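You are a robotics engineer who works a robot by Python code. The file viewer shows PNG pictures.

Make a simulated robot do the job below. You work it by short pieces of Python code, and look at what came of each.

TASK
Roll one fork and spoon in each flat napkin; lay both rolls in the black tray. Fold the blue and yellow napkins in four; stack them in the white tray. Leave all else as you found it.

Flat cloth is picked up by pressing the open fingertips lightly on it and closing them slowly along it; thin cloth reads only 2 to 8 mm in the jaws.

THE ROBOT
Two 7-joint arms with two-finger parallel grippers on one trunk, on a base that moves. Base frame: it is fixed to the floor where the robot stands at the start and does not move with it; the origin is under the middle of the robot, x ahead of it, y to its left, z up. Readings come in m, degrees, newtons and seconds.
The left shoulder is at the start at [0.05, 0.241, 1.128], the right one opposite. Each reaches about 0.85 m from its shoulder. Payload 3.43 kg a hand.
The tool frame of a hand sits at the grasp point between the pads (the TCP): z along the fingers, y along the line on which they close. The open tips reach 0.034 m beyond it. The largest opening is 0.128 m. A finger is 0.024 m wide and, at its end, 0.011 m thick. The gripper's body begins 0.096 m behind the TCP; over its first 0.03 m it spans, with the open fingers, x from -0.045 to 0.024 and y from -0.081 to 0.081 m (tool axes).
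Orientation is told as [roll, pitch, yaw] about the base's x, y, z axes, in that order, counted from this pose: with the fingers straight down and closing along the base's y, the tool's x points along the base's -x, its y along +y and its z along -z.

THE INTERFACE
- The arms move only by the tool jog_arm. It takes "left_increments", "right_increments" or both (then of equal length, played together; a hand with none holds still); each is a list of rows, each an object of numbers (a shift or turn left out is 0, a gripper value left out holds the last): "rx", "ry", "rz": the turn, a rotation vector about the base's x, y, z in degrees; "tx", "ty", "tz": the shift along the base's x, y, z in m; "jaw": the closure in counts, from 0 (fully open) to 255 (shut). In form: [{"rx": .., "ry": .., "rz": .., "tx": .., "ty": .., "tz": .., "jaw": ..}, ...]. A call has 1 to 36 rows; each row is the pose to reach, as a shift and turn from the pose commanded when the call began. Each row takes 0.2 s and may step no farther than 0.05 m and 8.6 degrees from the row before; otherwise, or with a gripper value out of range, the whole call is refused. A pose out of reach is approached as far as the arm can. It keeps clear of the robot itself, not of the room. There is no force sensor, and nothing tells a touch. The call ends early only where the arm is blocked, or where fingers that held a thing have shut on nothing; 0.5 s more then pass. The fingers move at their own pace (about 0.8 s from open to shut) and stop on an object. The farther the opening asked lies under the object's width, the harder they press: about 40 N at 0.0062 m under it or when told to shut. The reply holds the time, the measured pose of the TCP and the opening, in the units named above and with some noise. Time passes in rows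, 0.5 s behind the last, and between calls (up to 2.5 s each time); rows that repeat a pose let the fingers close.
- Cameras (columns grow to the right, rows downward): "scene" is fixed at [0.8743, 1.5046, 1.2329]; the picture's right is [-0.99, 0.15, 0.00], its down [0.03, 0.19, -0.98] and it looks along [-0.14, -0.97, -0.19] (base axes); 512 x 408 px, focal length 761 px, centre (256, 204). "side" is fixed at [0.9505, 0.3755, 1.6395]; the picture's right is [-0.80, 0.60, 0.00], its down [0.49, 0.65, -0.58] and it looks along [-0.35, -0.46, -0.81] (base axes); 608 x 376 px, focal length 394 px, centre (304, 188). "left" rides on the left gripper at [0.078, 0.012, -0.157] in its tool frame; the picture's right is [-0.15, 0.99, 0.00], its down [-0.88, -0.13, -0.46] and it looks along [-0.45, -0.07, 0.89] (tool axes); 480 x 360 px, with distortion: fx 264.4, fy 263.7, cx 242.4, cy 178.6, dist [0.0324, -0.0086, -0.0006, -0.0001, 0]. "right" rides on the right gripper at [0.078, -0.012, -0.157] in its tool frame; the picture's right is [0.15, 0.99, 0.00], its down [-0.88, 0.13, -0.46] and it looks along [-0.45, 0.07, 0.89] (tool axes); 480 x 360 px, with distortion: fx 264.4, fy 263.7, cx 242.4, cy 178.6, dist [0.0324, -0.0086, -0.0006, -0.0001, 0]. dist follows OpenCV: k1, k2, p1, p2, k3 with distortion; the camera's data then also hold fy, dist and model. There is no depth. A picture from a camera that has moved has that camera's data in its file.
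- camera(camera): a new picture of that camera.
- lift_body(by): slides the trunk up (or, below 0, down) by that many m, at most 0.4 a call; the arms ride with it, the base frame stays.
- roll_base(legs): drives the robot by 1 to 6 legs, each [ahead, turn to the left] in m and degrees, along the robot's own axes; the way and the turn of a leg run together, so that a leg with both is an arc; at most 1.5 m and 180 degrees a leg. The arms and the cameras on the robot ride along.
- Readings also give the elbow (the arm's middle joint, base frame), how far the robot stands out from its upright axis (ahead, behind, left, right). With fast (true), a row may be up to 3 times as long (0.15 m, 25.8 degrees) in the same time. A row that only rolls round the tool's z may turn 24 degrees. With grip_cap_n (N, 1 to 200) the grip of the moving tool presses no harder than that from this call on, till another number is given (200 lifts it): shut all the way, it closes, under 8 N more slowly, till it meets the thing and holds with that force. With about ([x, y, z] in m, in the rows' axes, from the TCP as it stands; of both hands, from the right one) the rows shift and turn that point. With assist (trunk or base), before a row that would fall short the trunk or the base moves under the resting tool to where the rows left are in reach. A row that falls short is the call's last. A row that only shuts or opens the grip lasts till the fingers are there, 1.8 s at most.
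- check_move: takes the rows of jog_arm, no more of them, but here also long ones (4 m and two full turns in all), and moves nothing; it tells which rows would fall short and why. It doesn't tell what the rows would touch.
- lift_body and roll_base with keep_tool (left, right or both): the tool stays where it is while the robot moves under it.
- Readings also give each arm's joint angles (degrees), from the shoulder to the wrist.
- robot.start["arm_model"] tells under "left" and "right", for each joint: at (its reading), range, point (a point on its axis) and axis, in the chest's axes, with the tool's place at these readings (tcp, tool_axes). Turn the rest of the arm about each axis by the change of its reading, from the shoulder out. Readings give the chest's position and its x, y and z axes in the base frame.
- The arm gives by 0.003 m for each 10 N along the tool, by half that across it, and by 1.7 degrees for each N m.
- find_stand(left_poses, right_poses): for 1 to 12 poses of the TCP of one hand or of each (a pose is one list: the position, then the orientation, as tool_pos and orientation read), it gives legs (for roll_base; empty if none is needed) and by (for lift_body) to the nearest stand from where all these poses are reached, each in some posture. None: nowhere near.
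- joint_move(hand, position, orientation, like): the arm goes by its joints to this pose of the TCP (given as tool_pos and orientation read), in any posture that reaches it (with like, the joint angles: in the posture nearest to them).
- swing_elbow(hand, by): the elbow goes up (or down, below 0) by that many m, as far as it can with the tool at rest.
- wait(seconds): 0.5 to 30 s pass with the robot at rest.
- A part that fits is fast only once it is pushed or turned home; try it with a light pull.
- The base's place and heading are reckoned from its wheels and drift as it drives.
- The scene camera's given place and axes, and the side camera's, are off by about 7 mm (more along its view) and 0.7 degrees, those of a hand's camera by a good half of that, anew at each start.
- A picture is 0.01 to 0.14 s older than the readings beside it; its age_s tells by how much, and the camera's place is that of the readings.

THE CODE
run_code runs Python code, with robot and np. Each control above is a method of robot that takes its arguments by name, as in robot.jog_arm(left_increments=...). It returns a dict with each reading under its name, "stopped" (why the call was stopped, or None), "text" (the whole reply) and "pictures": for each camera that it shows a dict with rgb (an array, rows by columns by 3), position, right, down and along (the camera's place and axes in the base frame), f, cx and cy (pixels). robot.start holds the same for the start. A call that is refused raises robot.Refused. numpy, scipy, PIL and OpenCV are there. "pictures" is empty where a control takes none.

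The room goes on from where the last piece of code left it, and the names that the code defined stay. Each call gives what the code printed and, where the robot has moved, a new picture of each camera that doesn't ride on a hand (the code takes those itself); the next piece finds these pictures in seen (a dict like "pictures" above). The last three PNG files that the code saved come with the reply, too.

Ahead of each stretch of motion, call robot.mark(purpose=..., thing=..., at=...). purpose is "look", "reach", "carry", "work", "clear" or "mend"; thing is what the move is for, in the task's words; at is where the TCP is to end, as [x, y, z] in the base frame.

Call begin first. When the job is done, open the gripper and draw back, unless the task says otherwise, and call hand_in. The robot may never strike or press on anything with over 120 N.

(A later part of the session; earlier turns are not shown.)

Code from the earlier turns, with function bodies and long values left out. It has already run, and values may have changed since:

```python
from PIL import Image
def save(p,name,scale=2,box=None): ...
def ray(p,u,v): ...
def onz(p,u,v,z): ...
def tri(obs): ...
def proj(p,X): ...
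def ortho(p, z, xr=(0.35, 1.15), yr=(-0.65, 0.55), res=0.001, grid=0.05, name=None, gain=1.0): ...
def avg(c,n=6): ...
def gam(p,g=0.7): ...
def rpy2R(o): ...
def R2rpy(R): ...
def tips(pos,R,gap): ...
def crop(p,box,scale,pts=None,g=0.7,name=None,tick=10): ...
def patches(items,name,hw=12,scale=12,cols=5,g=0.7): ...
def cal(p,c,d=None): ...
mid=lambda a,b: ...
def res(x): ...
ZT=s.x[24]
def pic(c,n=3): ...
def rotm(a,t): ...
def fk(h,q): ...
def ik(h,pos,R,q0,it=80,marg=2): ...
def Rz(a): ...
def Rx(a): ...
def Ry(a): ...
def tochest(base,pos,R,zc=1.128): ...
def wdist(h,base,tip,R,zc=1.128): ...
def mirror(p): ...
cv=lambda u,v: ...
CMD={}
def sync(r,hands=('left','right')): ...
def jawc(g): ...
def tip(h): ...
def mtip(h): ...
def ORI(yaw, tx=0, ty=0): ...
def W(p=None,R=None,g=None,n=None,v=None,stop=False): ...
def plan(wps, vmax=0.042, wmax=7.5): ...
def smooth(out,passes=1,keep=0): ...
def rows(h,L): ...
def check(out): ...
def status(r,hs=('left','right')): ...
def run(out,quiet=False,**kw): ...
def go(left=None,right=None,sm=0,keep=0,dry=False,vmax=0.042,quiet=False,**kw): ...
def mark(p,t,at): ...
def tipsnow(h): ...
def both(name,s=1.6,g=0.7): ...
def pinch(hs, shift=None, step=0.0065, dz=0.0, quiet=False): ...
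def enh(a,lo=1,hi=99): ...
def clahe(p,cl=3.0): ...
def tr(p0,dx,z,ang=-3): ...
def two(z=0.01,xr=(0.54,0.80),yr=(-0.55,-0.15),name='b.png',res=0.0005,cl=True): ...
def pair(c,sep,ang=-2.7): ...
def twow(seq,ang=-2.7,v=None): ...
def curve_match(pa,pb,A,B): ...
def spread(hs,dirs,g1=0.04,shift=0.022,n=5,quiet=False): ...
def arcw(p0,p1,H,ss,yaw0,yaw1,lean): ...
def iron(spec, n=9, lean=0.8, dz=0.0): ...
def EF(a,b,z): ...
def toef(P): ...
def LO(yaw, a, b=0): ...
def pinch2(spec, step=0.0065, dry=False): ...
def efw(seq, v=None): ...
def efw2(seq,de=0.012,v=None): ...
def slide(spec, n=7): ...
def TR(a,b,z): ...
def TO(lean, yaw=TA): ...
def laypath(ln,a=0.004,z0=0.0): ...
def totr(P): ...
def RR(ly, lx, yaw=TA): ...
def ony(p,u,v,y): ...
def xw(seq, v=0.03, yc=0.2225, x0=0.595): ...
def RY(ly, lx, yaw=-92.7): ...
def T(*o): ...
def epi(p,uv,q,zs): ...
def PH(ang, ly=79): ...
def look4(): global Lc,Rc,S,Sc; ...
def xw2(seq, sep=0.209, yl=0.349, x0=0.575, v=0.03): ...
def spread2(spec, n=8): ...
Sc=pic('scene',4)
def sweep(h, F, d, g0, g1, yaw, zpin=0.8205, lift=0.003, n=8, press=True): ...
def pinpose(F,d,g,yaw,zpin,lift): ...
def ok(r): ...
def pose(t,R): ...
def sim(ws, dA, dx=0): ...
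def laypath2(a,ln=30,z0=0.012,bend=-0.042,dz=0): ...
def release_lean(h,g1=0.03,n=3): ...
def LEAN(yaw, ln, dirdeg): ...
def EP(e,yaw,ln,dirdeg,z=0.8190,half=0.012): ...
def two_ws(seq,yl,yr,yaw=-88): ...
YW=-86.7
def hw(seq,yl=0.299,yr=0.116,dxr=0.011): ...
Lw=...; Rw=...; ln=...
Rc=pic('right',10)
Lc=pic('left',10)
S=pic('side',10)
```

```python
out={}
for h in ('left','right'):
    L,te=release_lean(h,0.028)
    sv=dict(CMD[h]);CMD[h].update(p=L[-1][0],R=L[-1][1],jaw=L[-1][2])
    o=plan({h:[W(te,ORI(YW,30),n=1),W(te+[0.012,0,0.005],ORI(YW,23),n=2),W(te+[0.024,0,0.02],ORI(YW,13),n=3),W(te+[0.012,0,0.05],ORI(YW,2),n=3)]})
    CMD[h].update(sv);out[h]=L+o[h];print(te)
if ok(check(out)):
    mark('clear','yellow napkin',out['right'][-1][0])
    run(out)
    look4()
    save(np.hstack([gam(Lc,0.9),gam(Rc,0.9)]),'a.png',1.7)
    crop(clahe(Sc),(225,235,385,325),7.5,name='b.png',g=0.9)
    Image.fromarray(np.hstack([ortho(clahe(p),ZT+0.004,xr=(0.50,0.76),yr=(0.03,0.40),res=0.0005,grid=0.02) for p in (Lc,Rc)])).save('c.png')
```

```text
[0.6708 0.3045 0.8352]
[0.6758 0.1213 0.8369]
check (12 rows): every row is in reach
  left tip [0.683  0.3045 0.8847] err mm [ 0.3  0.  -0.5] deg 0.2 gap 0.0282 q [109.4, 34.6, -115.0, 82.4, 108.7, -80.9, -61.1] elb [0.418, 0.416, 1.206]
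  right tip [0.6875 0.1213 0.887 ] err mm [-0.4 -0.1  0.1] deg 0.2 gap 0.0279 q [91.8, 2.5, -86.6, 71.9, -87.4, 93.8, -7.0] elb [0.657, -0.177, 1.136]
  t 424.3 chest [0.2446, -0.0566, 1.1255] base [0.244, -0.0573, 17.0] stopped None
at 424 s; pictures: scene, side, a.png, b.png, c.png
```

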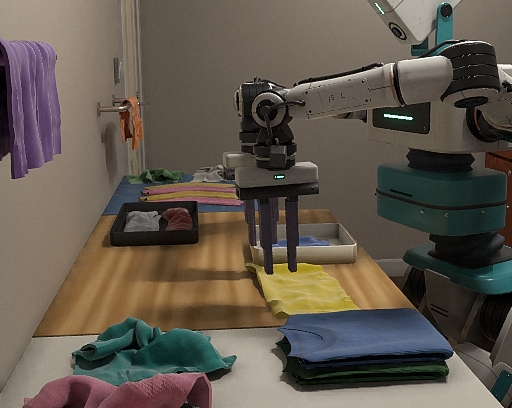

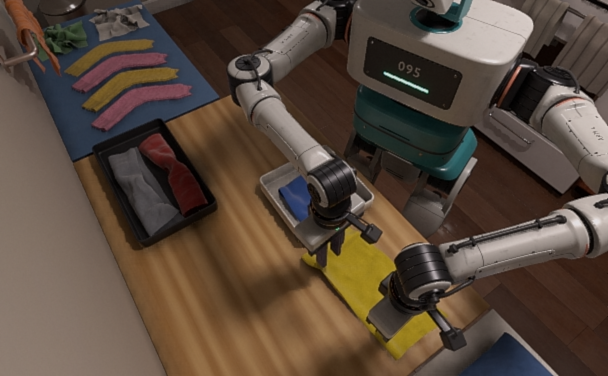

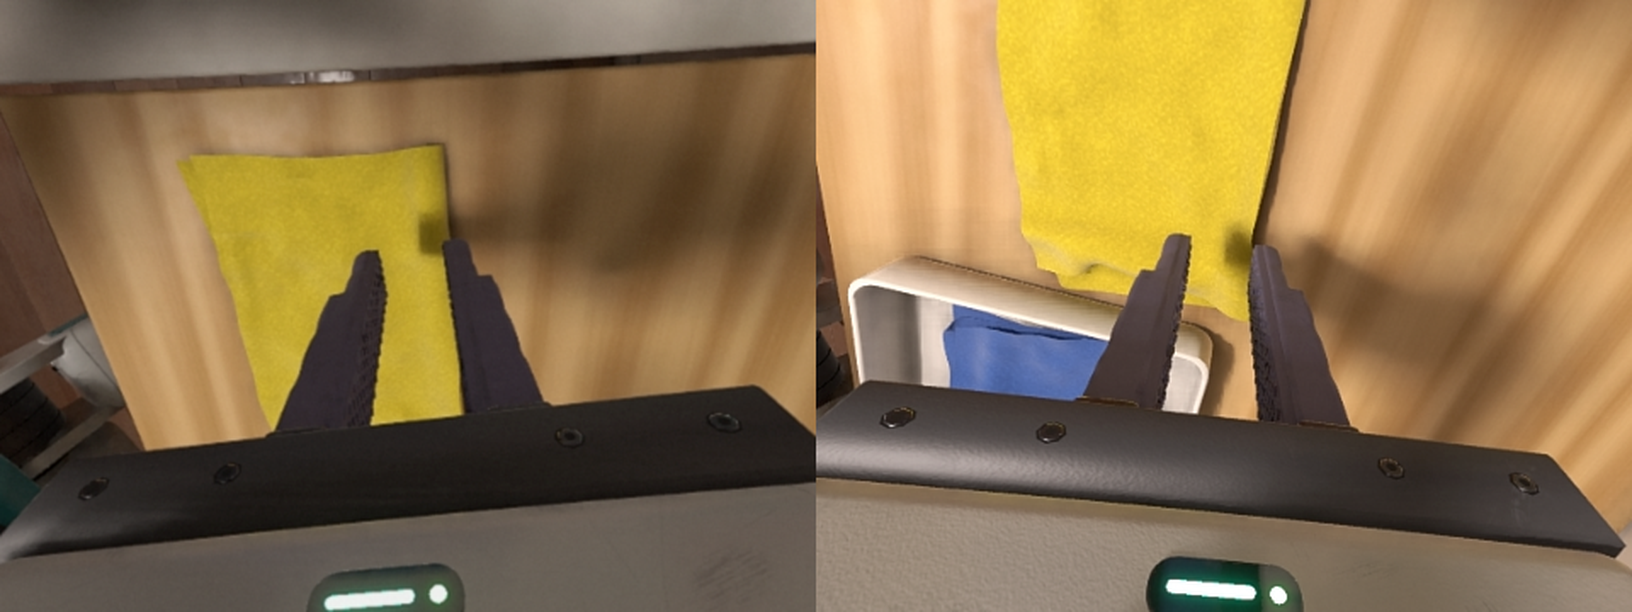

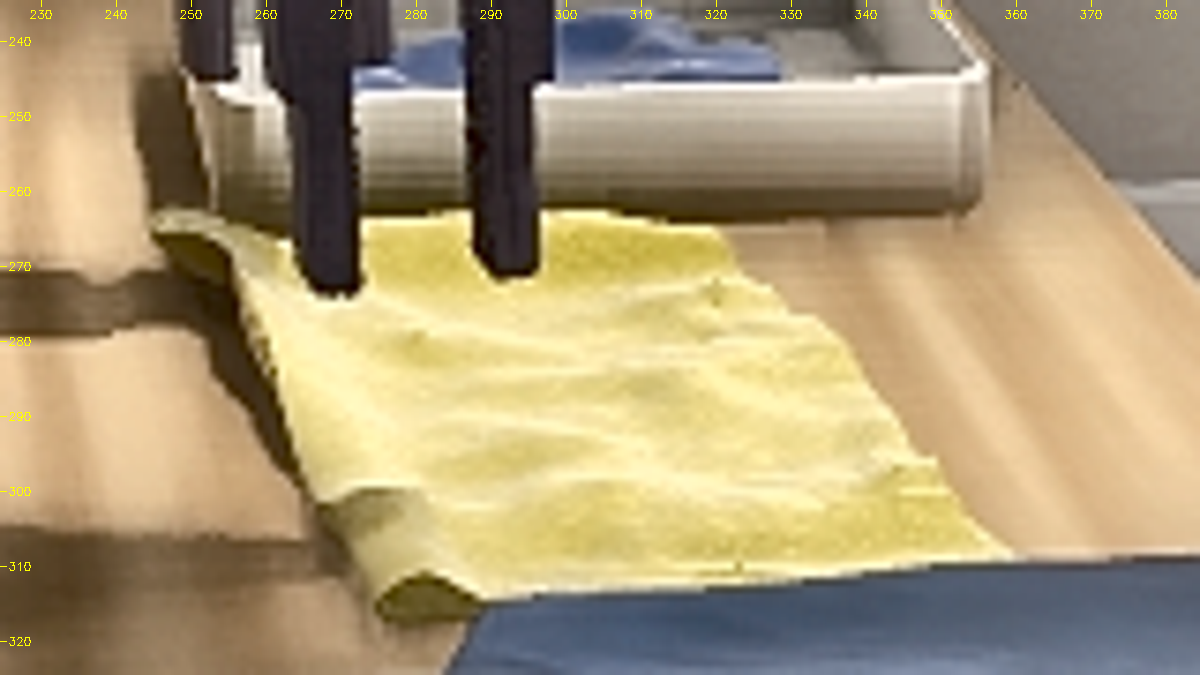

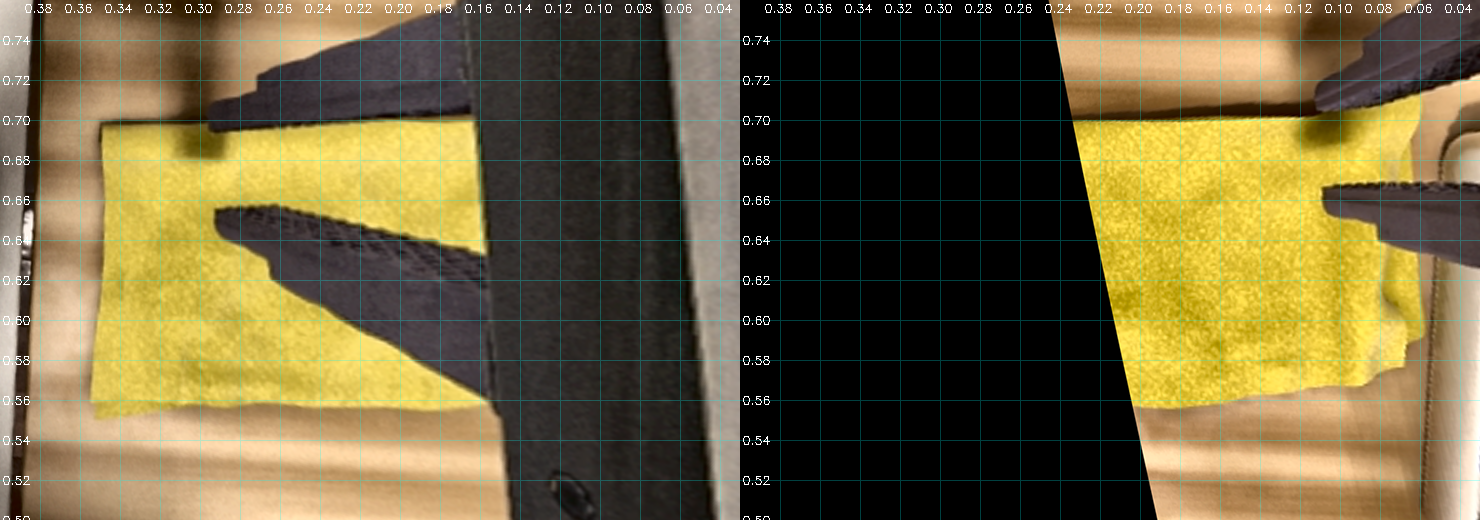

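```python
Lw=[W([0.65,0.335,ZT+0.105],ORI(-87),g=0.06,n=3),W([0.59,0.375,ZT+0.145],ORI(-87),g=0.10,n=4),W([0.545,0.395,ZT+0.16],ORI(-87),g=0.125,n=4),W([0.525,0.40,ZT+0.165],ORI(-87),n=2)]
Rw=[W([0.675,0.135,ZT+0.068],ORI(-66),g=0.045,n=3),W([0.655,0.165,ZT+0.063],ORI(-37),g=0.07,n=4),W([0.635,0.197,ZT+0.05],ORI(-8),g=0.088,n=4),W([0.629,0.205,ZT+0.04],ORI(2),n=2)]
if ok(go(left=Lw,right=Rw,dry=True)):
    mark('reach','yellow napkin',[0.629,0.205,0.8535])
    go(left=Lw,right=Rw)
    look4()
    save(np.hstack([gam(Lc,0.9),gam(Rc,0.9)]),'a.png',1.7)
    Image.fromarray(np.hstack([ortho(clahe(p),ZT+0.004,xr=(0.50,0.76),yr=(0.02,0.39),res=0.0005,grid=0.02) for p in (Rc,S)])).save('b.png')
    crop(clahe(Rc),(30,30,180,200),6,name='c.png',g=1.0)
```

```text
check (13 rows): every row is in reach
  left tip [0.5247 0.3996 0.9849] err mm [-0.4 -0.3  0.5] deg 0.3 gap 0.1245 q [130.3, 68.6, -114.3, 108.3, 107.5, -98.3, -65.8] elb [0.241, 0.489, 1.204]
  right tip [0.6296 0.2047 0.8588] err mm [ 0.6 -0.2 -0.6] deg 0.2 gap 0.0879 q [89.8, -14.5, -89.3, 60.1, -90.5, 90.7, -90.9] elb [0.617, -0.095, 1.126]
  t 427.4 chest [0.2444, -0.0569, 1.1266] base [0.244, -0.0573, 17.0] stopped None
at 427 s; pictures: scene, side, a.png, b.png, c.png
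```

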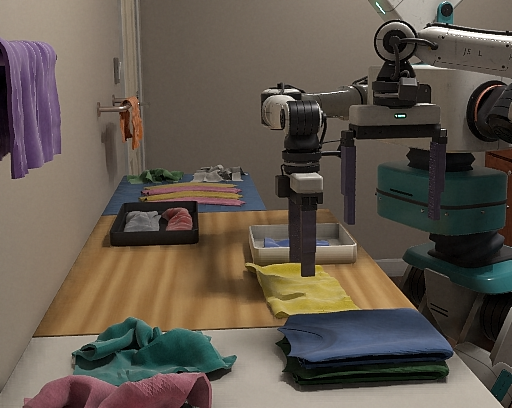

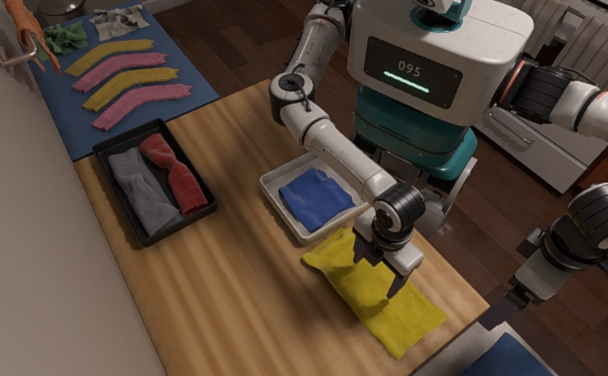

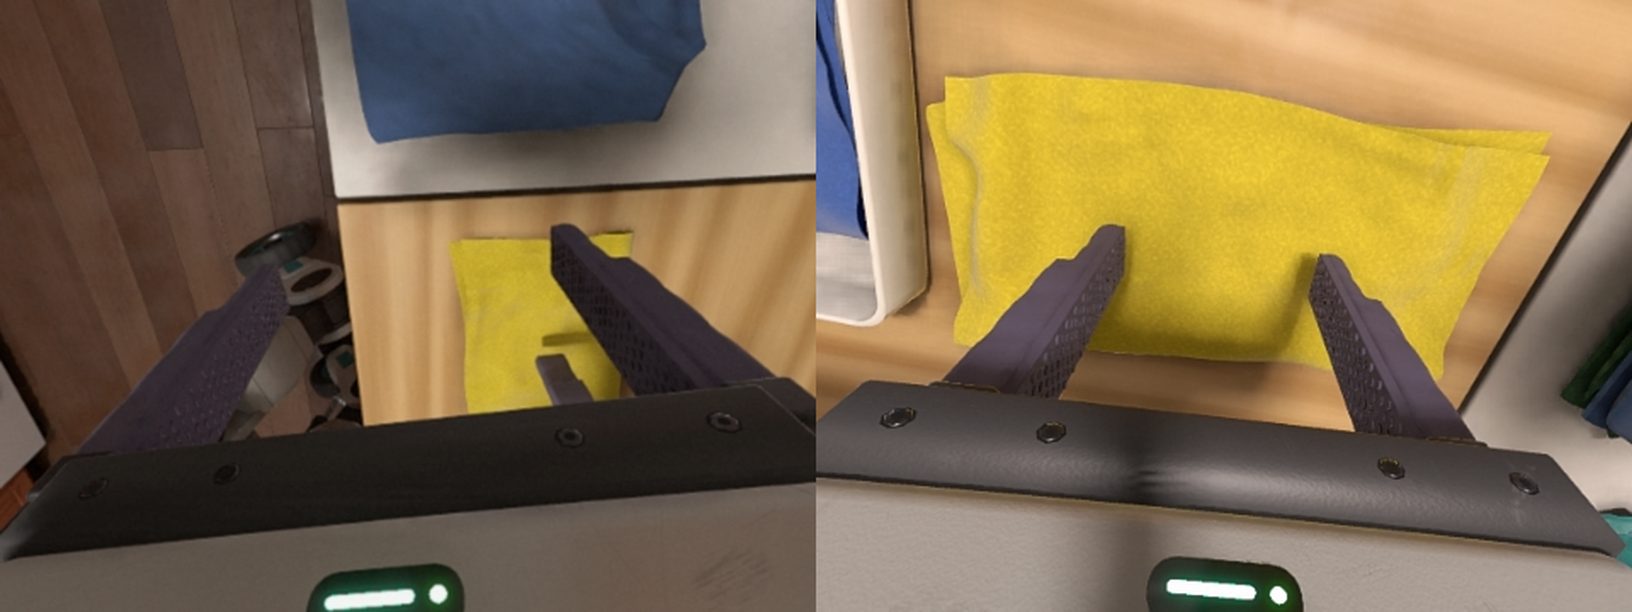

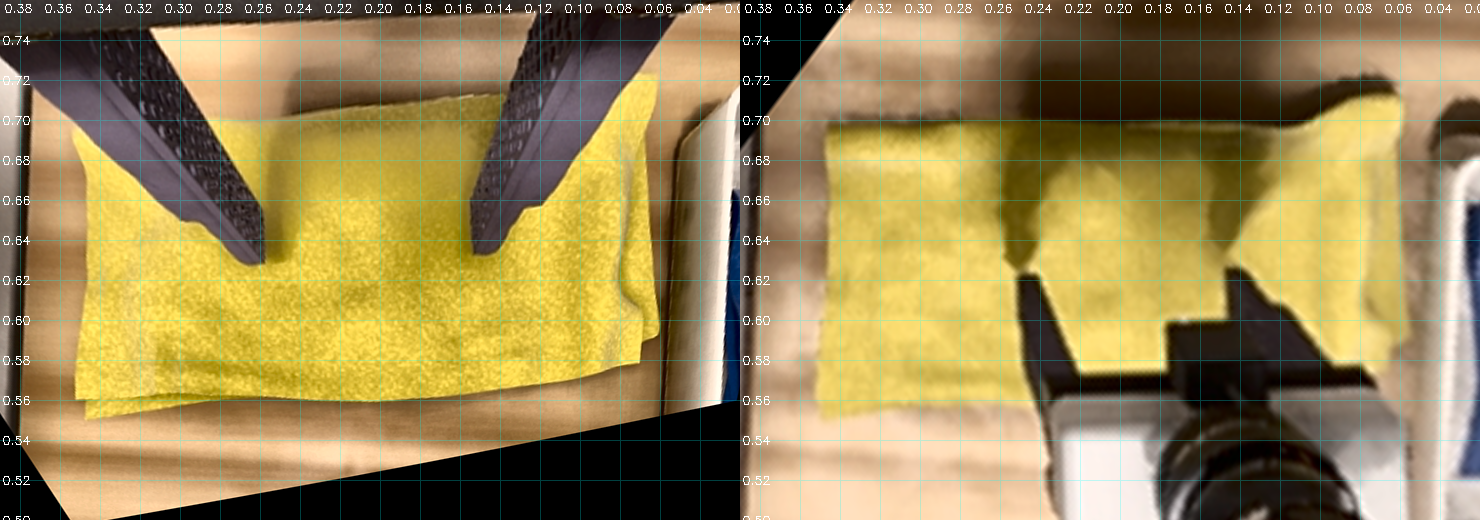

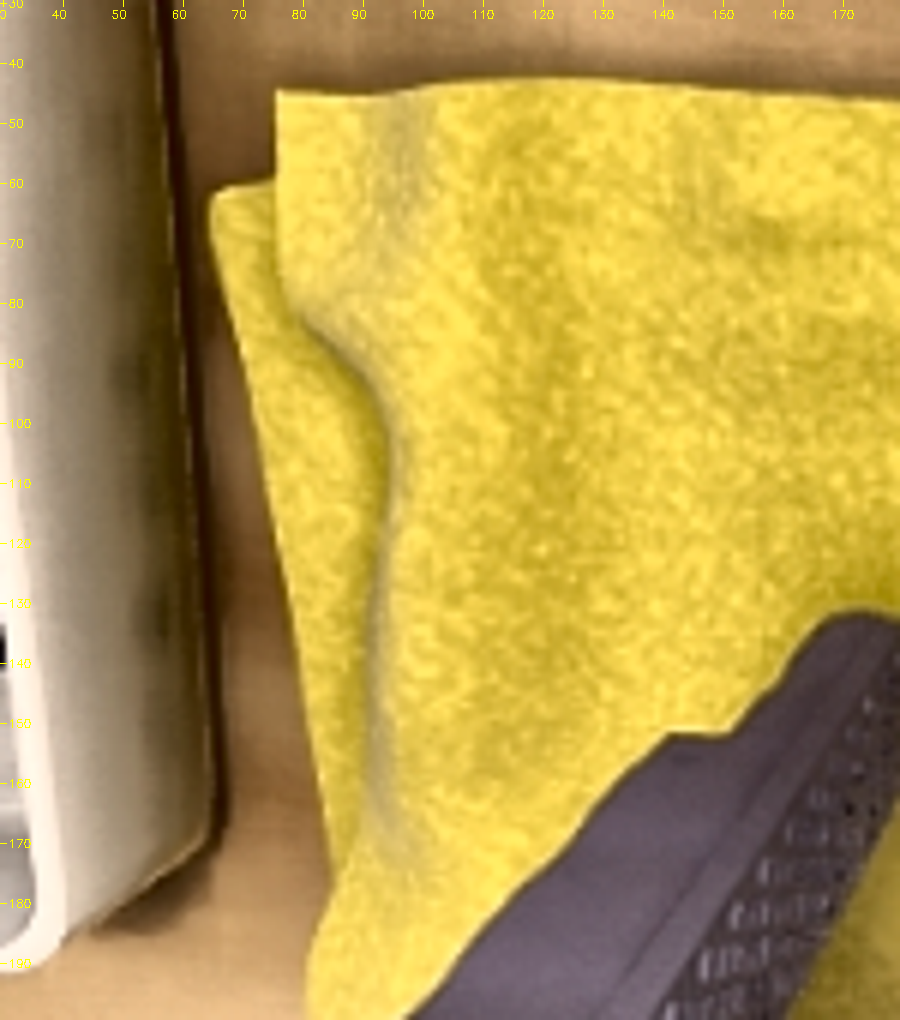

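```python
Rw=[W([0.631,0.2045,0.832],ORI(3),n=2),W([0.631,0.2045,0.8193],ORI(3),n=2)]
if ok(go(right=Rw,dry=True)):
    go(right=Rw)
    mark('work','yellow napkin',[0.631,0.2045,0.8535])
    pinch2({'right':(np.array([0.0,-0.0006,0.0003]),None)},step=0.0065)
    look4()
    save(np.hstack([gam(Lc,0.9),gam(Rc,0.9)]),'a.png',1.7)
    Image.fromarray(np.hstack([ortho(clahe(p),ZT+0.004,xr=(0.50,0.76),yr=(0.02,0.39),res=0.0005,grid=0.02) for p in (Rc,S)])).save('b.png')
    crop(clahe(Sc),(235,225,375,325),9,name='c.png',g=0.9)
```

```text
check (4 rows): every row is in reach
  right tip [0.6308 0.2049 0.8212] err mm [-0.2  0.4  1.9] deg 0.0 gap 0.0879 q [86.2, -14.6, -92.0, 59.3, -92.6, 87.2, -92.2] elb [0.616, -0.095, 1.106]
  t 428.4 chest [0.2441, -0.057, 1.1268] base [0.244, -0.0573, 17.0] stopped None
  right tip [0.6306 0.2041 0.8216] err mm [-0.3  0.   2. ] deg 0.4 gap 0.0054 q [86.2, -14.0, -91.9, 60.1, -92.5, 87.0, -91.7] elb [0.6169, -0.097, 1.106]
  t 439.8 chest [0.2441, -0.0569, 1.1267] base [0.244, -0.0573, 17.0] stopped None
at 440 s; pictures: scene, side, a.png, b.png, c.png
```

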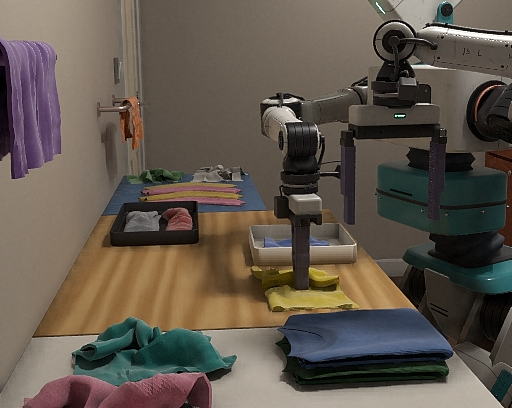

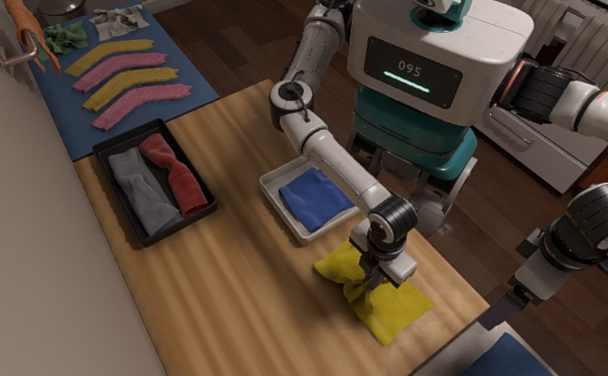

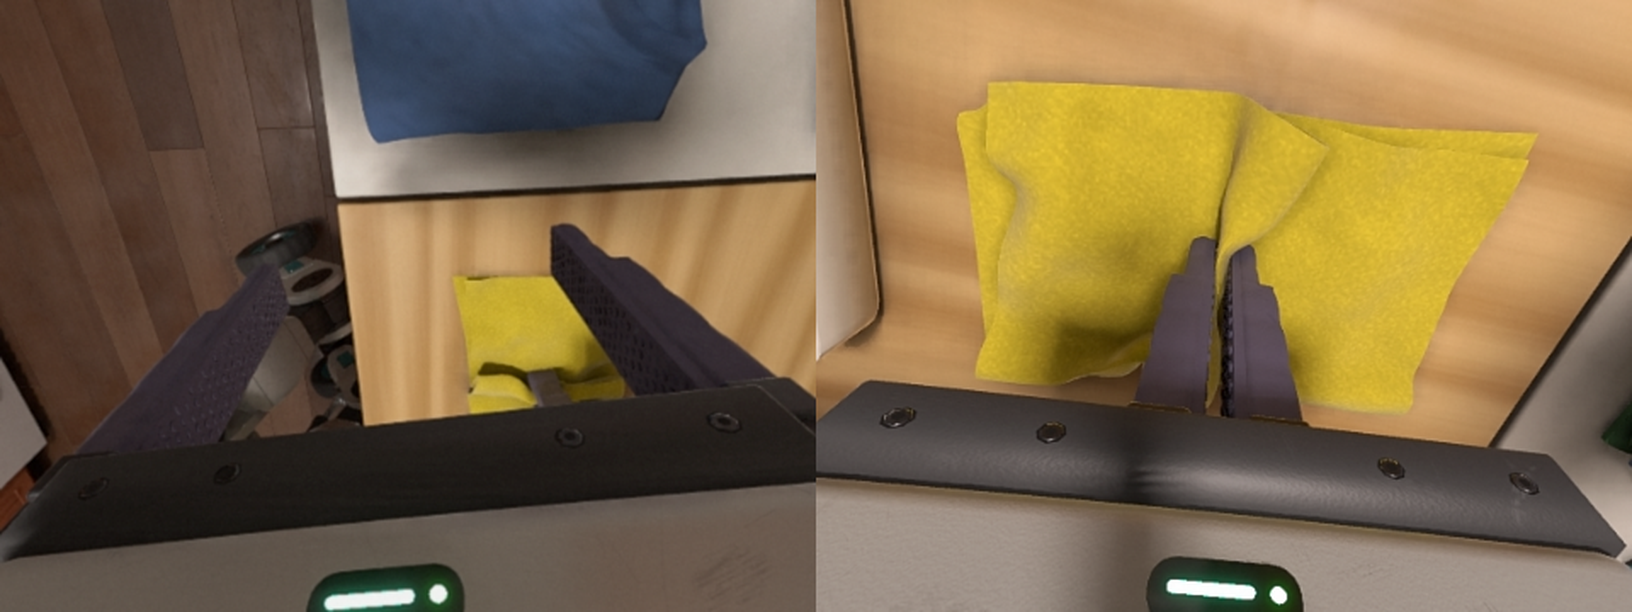

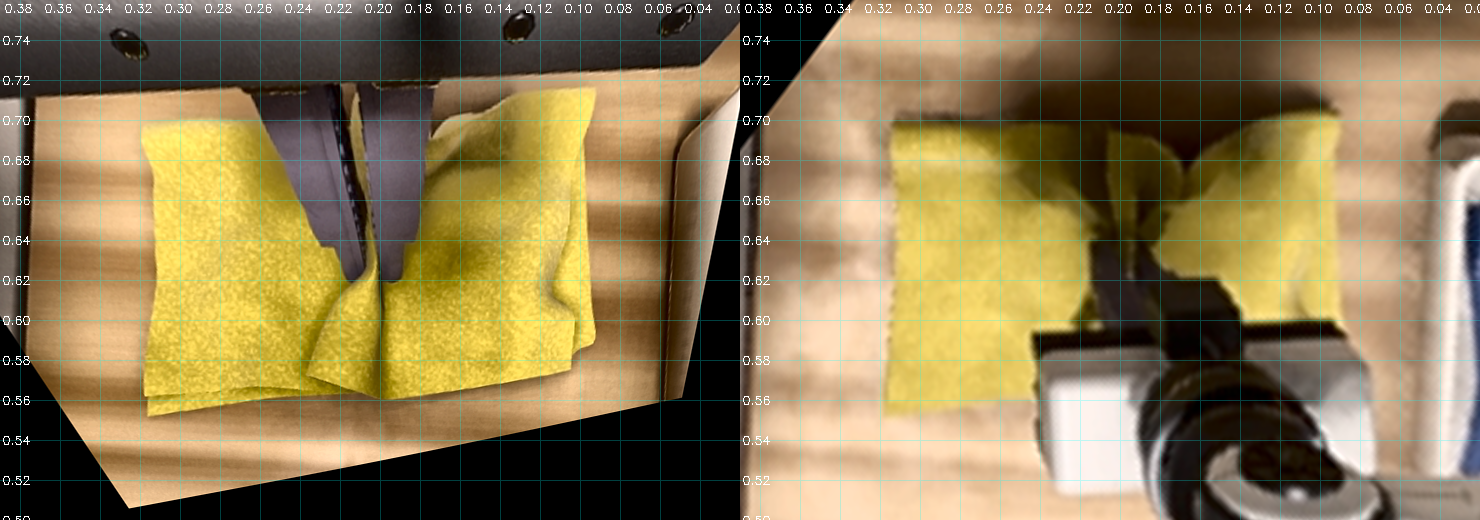

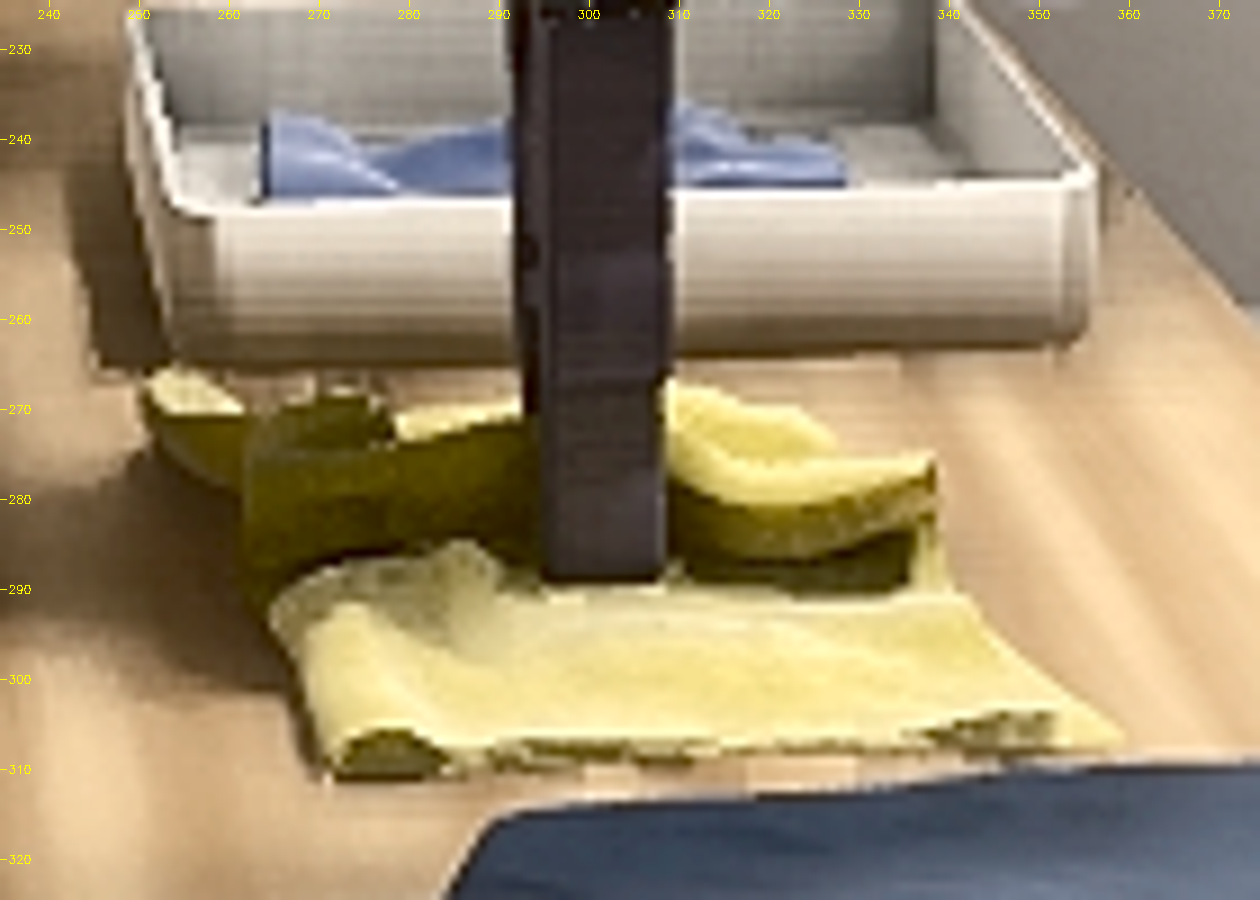

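```python
Rw=[W([0.630,0.203,ZT+0.025],ORI(3),n=3),W([0.616,0.185,ZT+0.085],ORI(0),n=4),W([0.596,0.15,ZT+0.132],ORI(-3),n=5)]
if ok(go(right=Rw,dry=True)):
    mark('carry','yellow napkin',TR(0,-0.055,0.05))
    go(right=Rw,sm=1)
    look4()
    crop(clahe(Rc),(0,0,340,250),3.5,name='a.png',g=1.0)
    crop(clahe(S),(290,170,430,300),7,name='b.png',g=0.9)
    crop(clahe(Sc),(245,170,385,310),7,name='c.png',g=0.9)
```

```text
check (12 rows): every row is in reach
  right tip [0.5959 0.1496 0.9514] err mm [ 0.  -0.2 -0. ] deg 0.4 gap 0.0027 q [98.3, -4.5, -82.0, 79.8, -82.9, 98.9, -74.9] elb [0.64, -0.143, 1.174]
  t 442.6 chest [0.2443, -0.0567, 1.1266] base [0.244, -0.0573, 17.0] stopped None
at 443 s; pictures: scene, side, a.png, b.png, c.png
```

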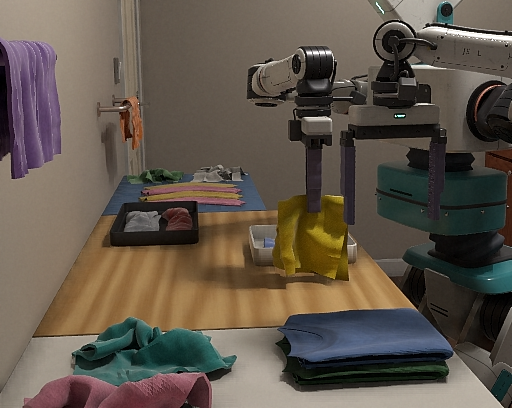

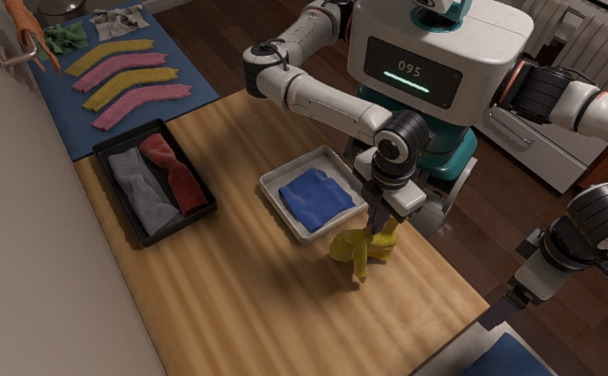

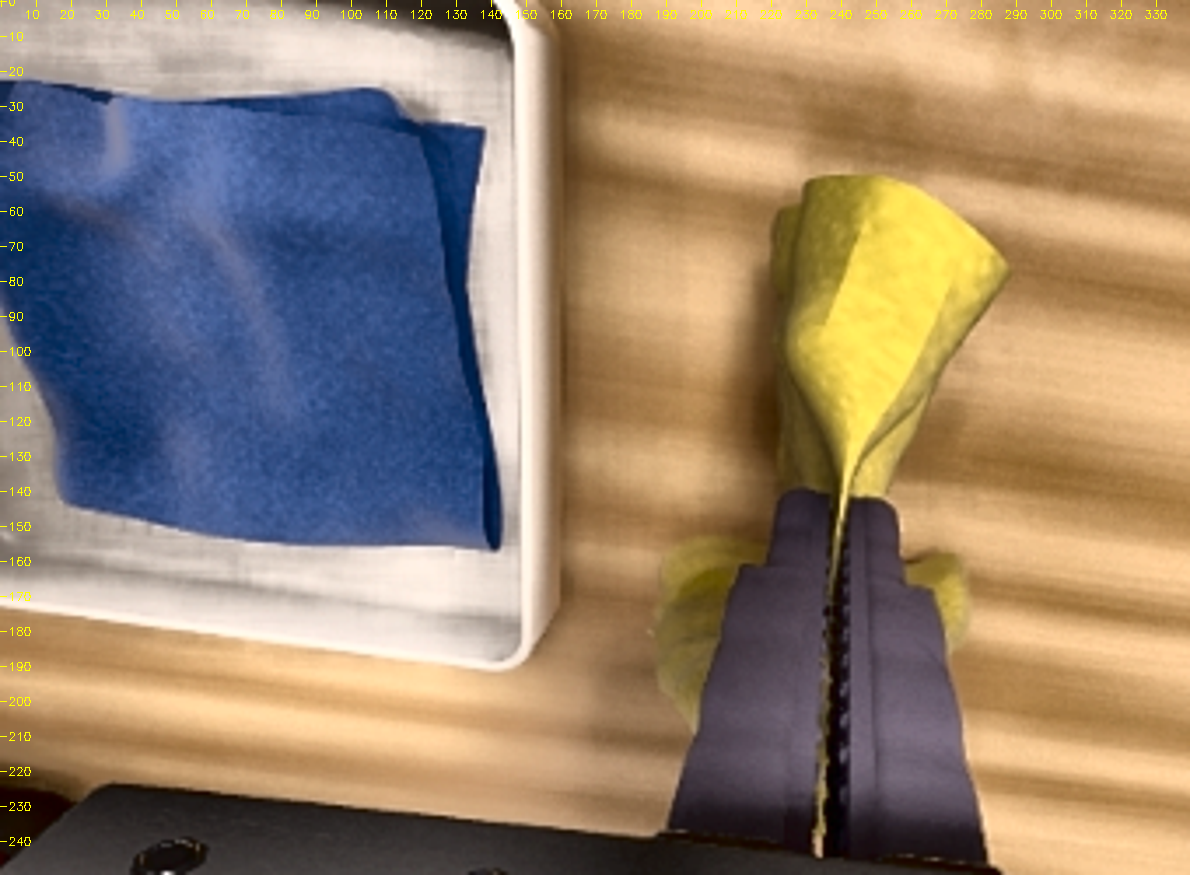

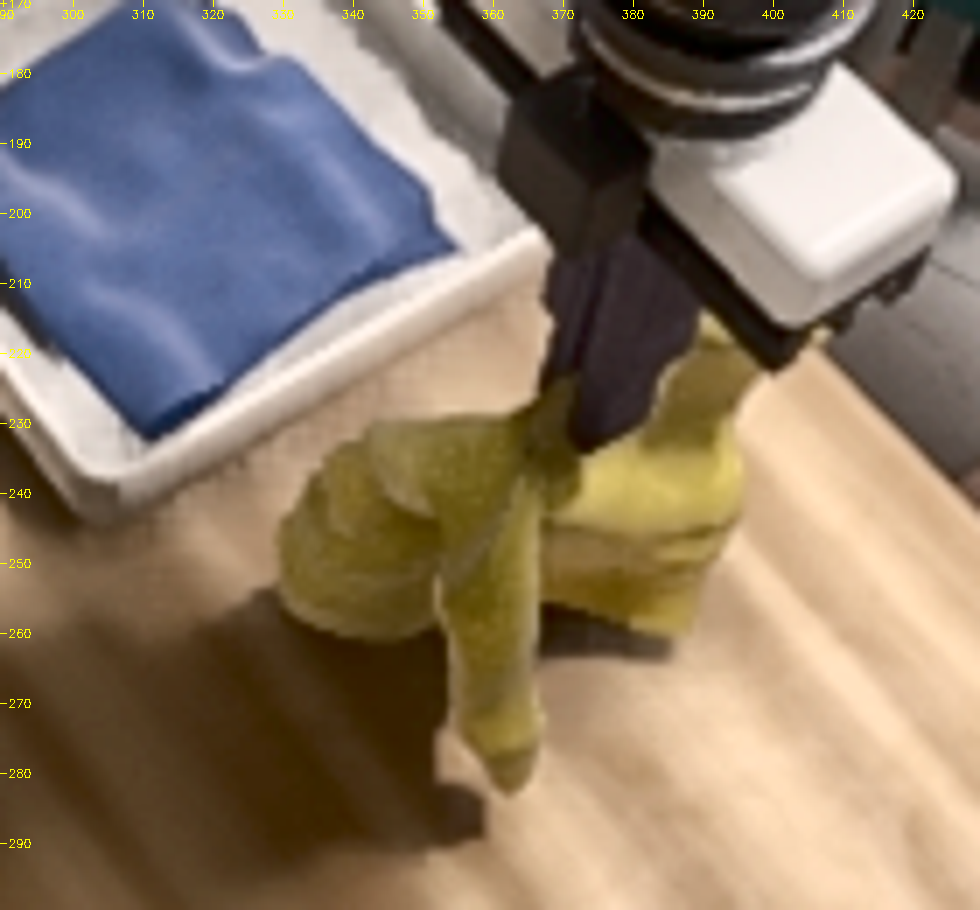

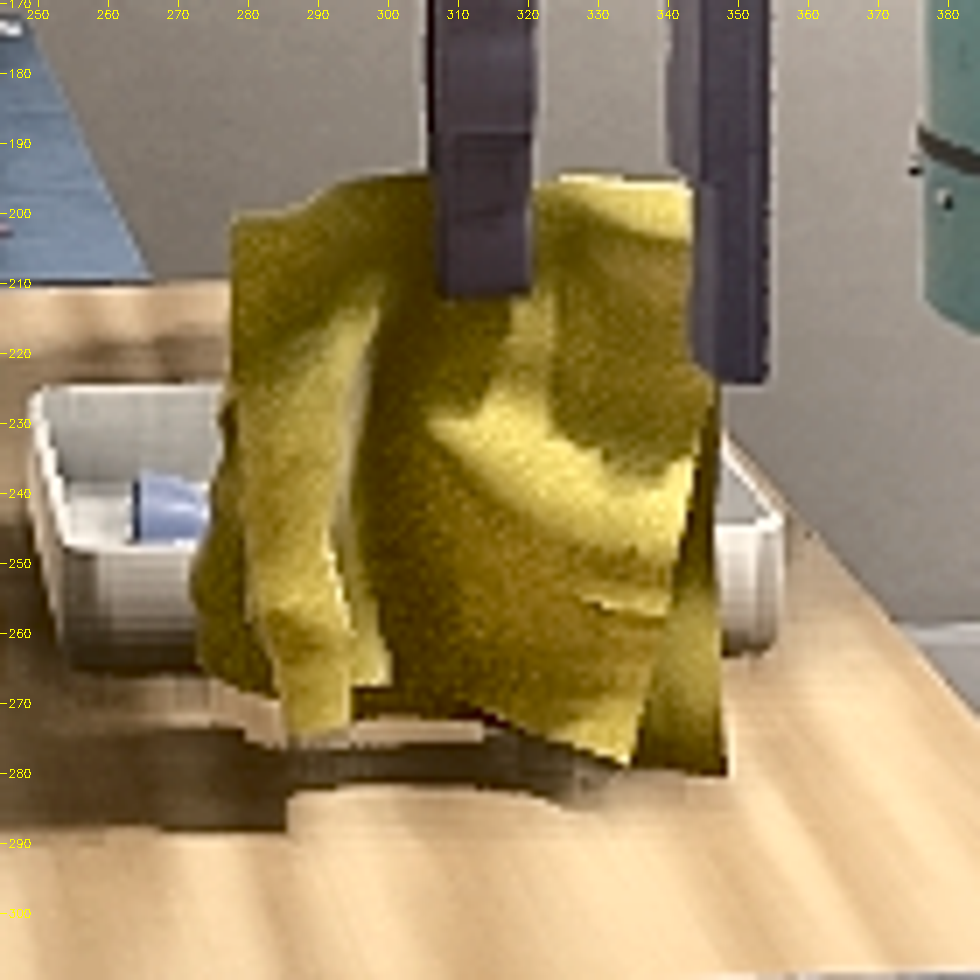

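```python
a=-0.001
P=[W(TR(a+0.002,0.15,0.118),TO(3),n=3),W(TR(a,0.085,0.095),TO(11),n=3),W(TR(a,0.04,0.066),TO(21),n=3),W(TR(a,0.005,0.044),TO(28),n=3),W(TR(a,-0.02,0.035),TO(30),n=3),W(TR(a,-0.043,0.029),TO(30),n=4)]
if ok(go(right=P,sm=1,dry=True)):
    go(right=P,sm=1)
    look4()
    crop(clahe(Rc),(100,0,480,260),3,name='a.png',g=1.0)
    crop(clahe(S),(245,130,385,260),7,name='b.png',g=1.0)
    crop(clahe(Sc),(235,190,375,280),7,name='c.png',g=0.9)
```

```text
check (19 rows): right hand would fall short: row 19 (row 19: joint 4 at its end (1 is at the shoulder); short by 0.007 m and 0.0 degrees; the last pose is in reach with the trunk moved by 0.05 m; with assist the robot looks for a place from which the rows are in reach)
at 443 s; pictures: scene, side
```

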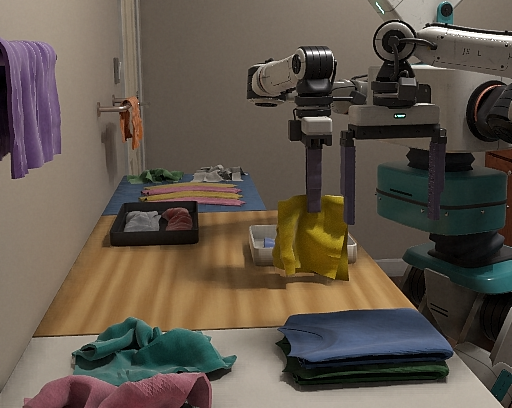

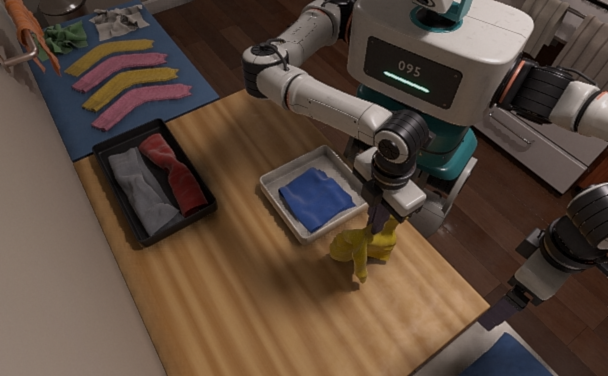

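```python
for ln in (27,25,23):
    P=[W(TR(a+0.002,0.15,0.118),TO(3),n=3),W(TR(a,0.085,0.095),TO(11),n=3),W(TR(a,0.04,0.066),TO(ln*0.72),n=3),W(TR(a,0.005,0.044),TO(ln*0.93),n=3),W(TR(a,-0.02,0.035),TO(ln),n=3),W(TR(a,-0.043,0.029),TO(ln),n=4)]
    if ok(go(right=P,sm=1,dry=True)): break
else: raise SystemExit
print(ln)
go(right=P,sm=1)
look4()
crop(clahe(Rc),(100,0,480,260),3,name='a.png',g=1.0)
crop(clahe(S),(245,130,385,260),7,name='b.png',g=1.0)
crop(clahe(Sc),(235,190,375,280),7,name='c.png',g=0.9)
```

```text
check (19 rows): every row is in reach
27
  right tip [ 0.5831 -0.0914  0.8474] err mm [ 1.   0.6 -0.9] deg 0.4 gap 0.0027 q [71.3, 70.5, -80.4, 144.0, -101.4, 63.6, -87.2] elb [0.556, -0.513, 1.091]
  t 447.5 chest [0.2444, -0.0567, 1.1266] base [0.244, -0.0573, 17.0] stopped None
at 448 s; pictures: scene, side, a.png, b.png, c.png
```

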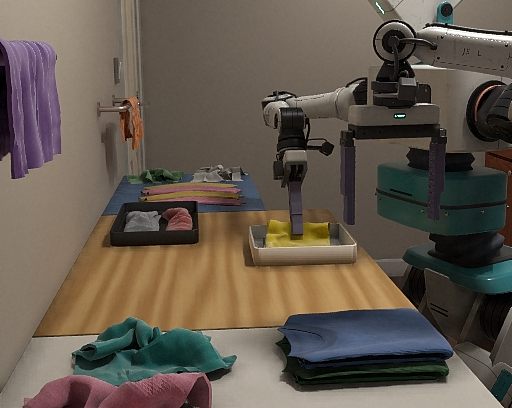

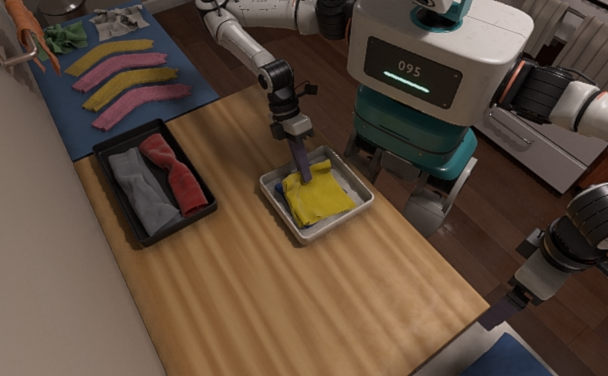

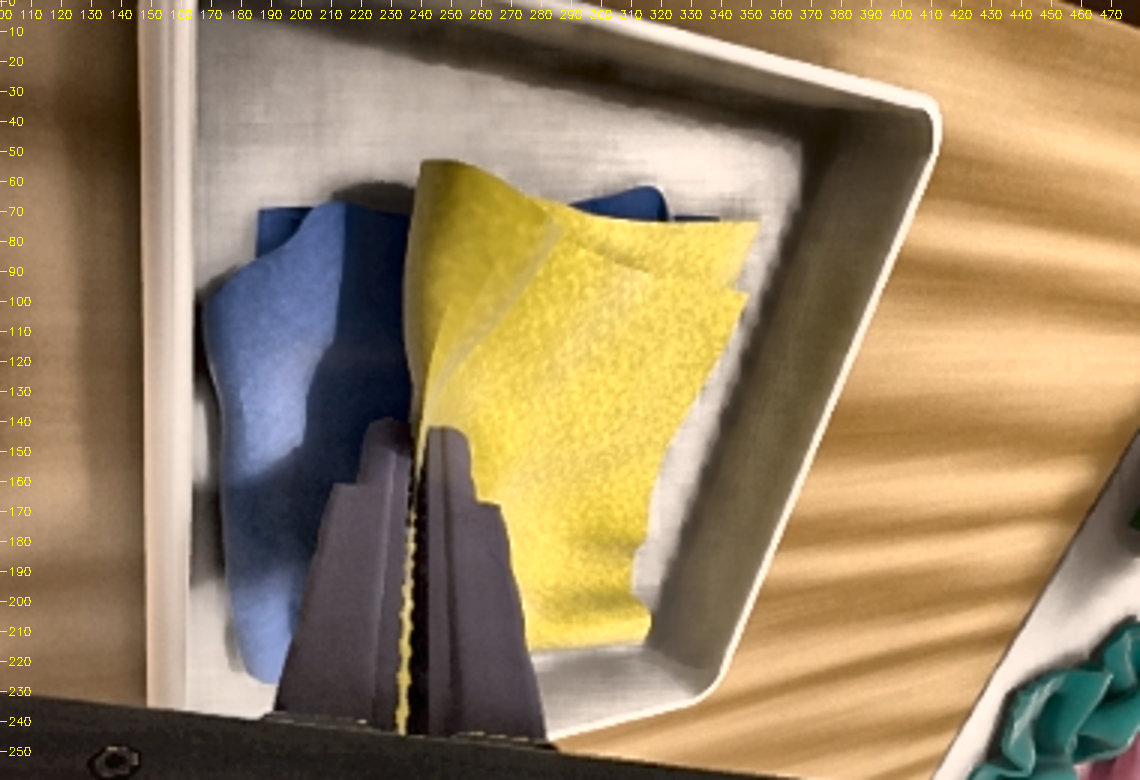

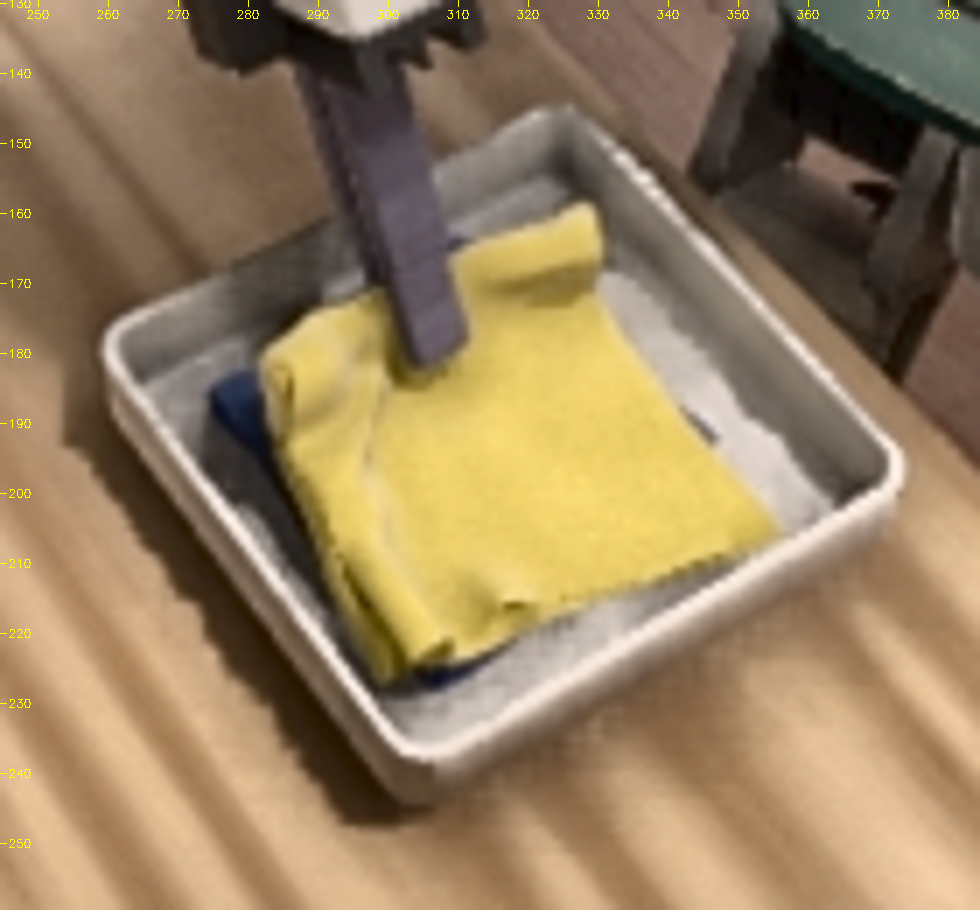

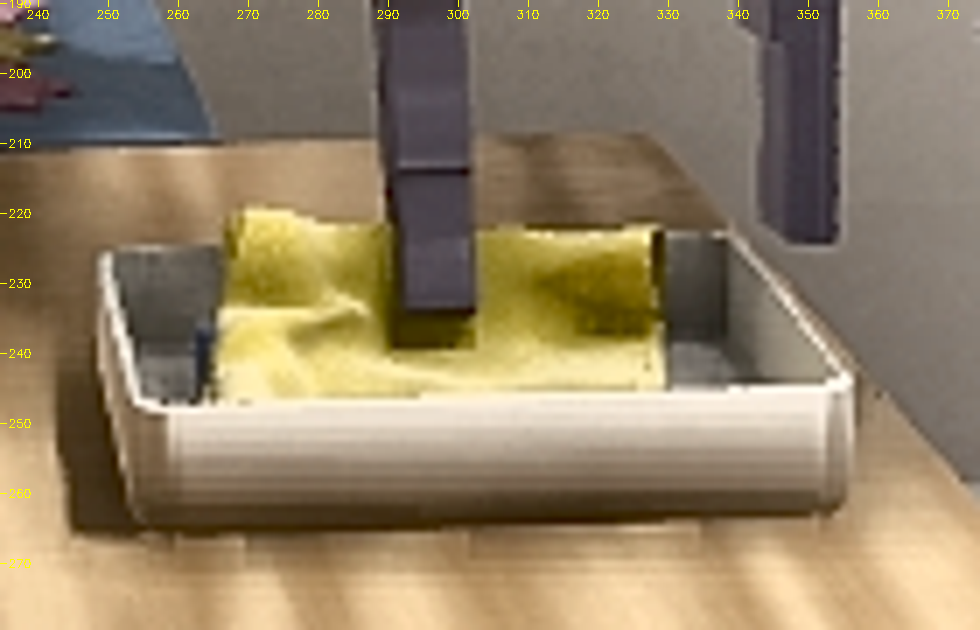

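```python
L,te=release_lean('right',0.026)
a_,b_,z_=totr(te);print(a_,b_,z_)
sv=dict(CMD['right']);CMD['right'].update(p=L[-1][0],R=L[-1][1],jaw=L[-1][2])
out=plan({'right':[W(te,TO(27),n=1),W(TR(0.0,b_-0.014,z_+0.002),TO(21),n=2),W(TR(0.0,b_-0.028,z_+0.012),TO(13),n=3),W(TR(-0.001,b_-0.026,z_+0.042),TO(5),n=3)]})
CMD['right'].update(sv);out['right']=L+out['right']
if ok(check(out)):
    mark('clear','yellow napkin',out['right'][-1][0])
    run(out)
    look4()
    crop(clahe(Rc),(100,0,480,260),3,name='a.png',g=1.0)
    crop(clahe(S),(245,130,385,260),7,name='b.png',g=1.0)
    crop(clahe(Sc),(235,190,375,280),7,name='c.png',g=0.9)
```

```text
-0.001 -0.0326 0.0343
check (12 rows): every row is in reach
  right tip [ 0.5813 -0.1074  0.8954] err mm [ 0.   0.  -0.3] deg 0.2 gap 0.0267 q [86.6, 49.3, -77.4, 136.4, -85.5, 93.7, -73.2] elb [0.634, -0.423, 1.118]
  t 451.2 chest [0.2443, -0.0569, 1.1266] base [0.244, -0.0573, 17.0] stopped None
at 451 s; pictures: scene, side, a.png, b.png, c.png
```

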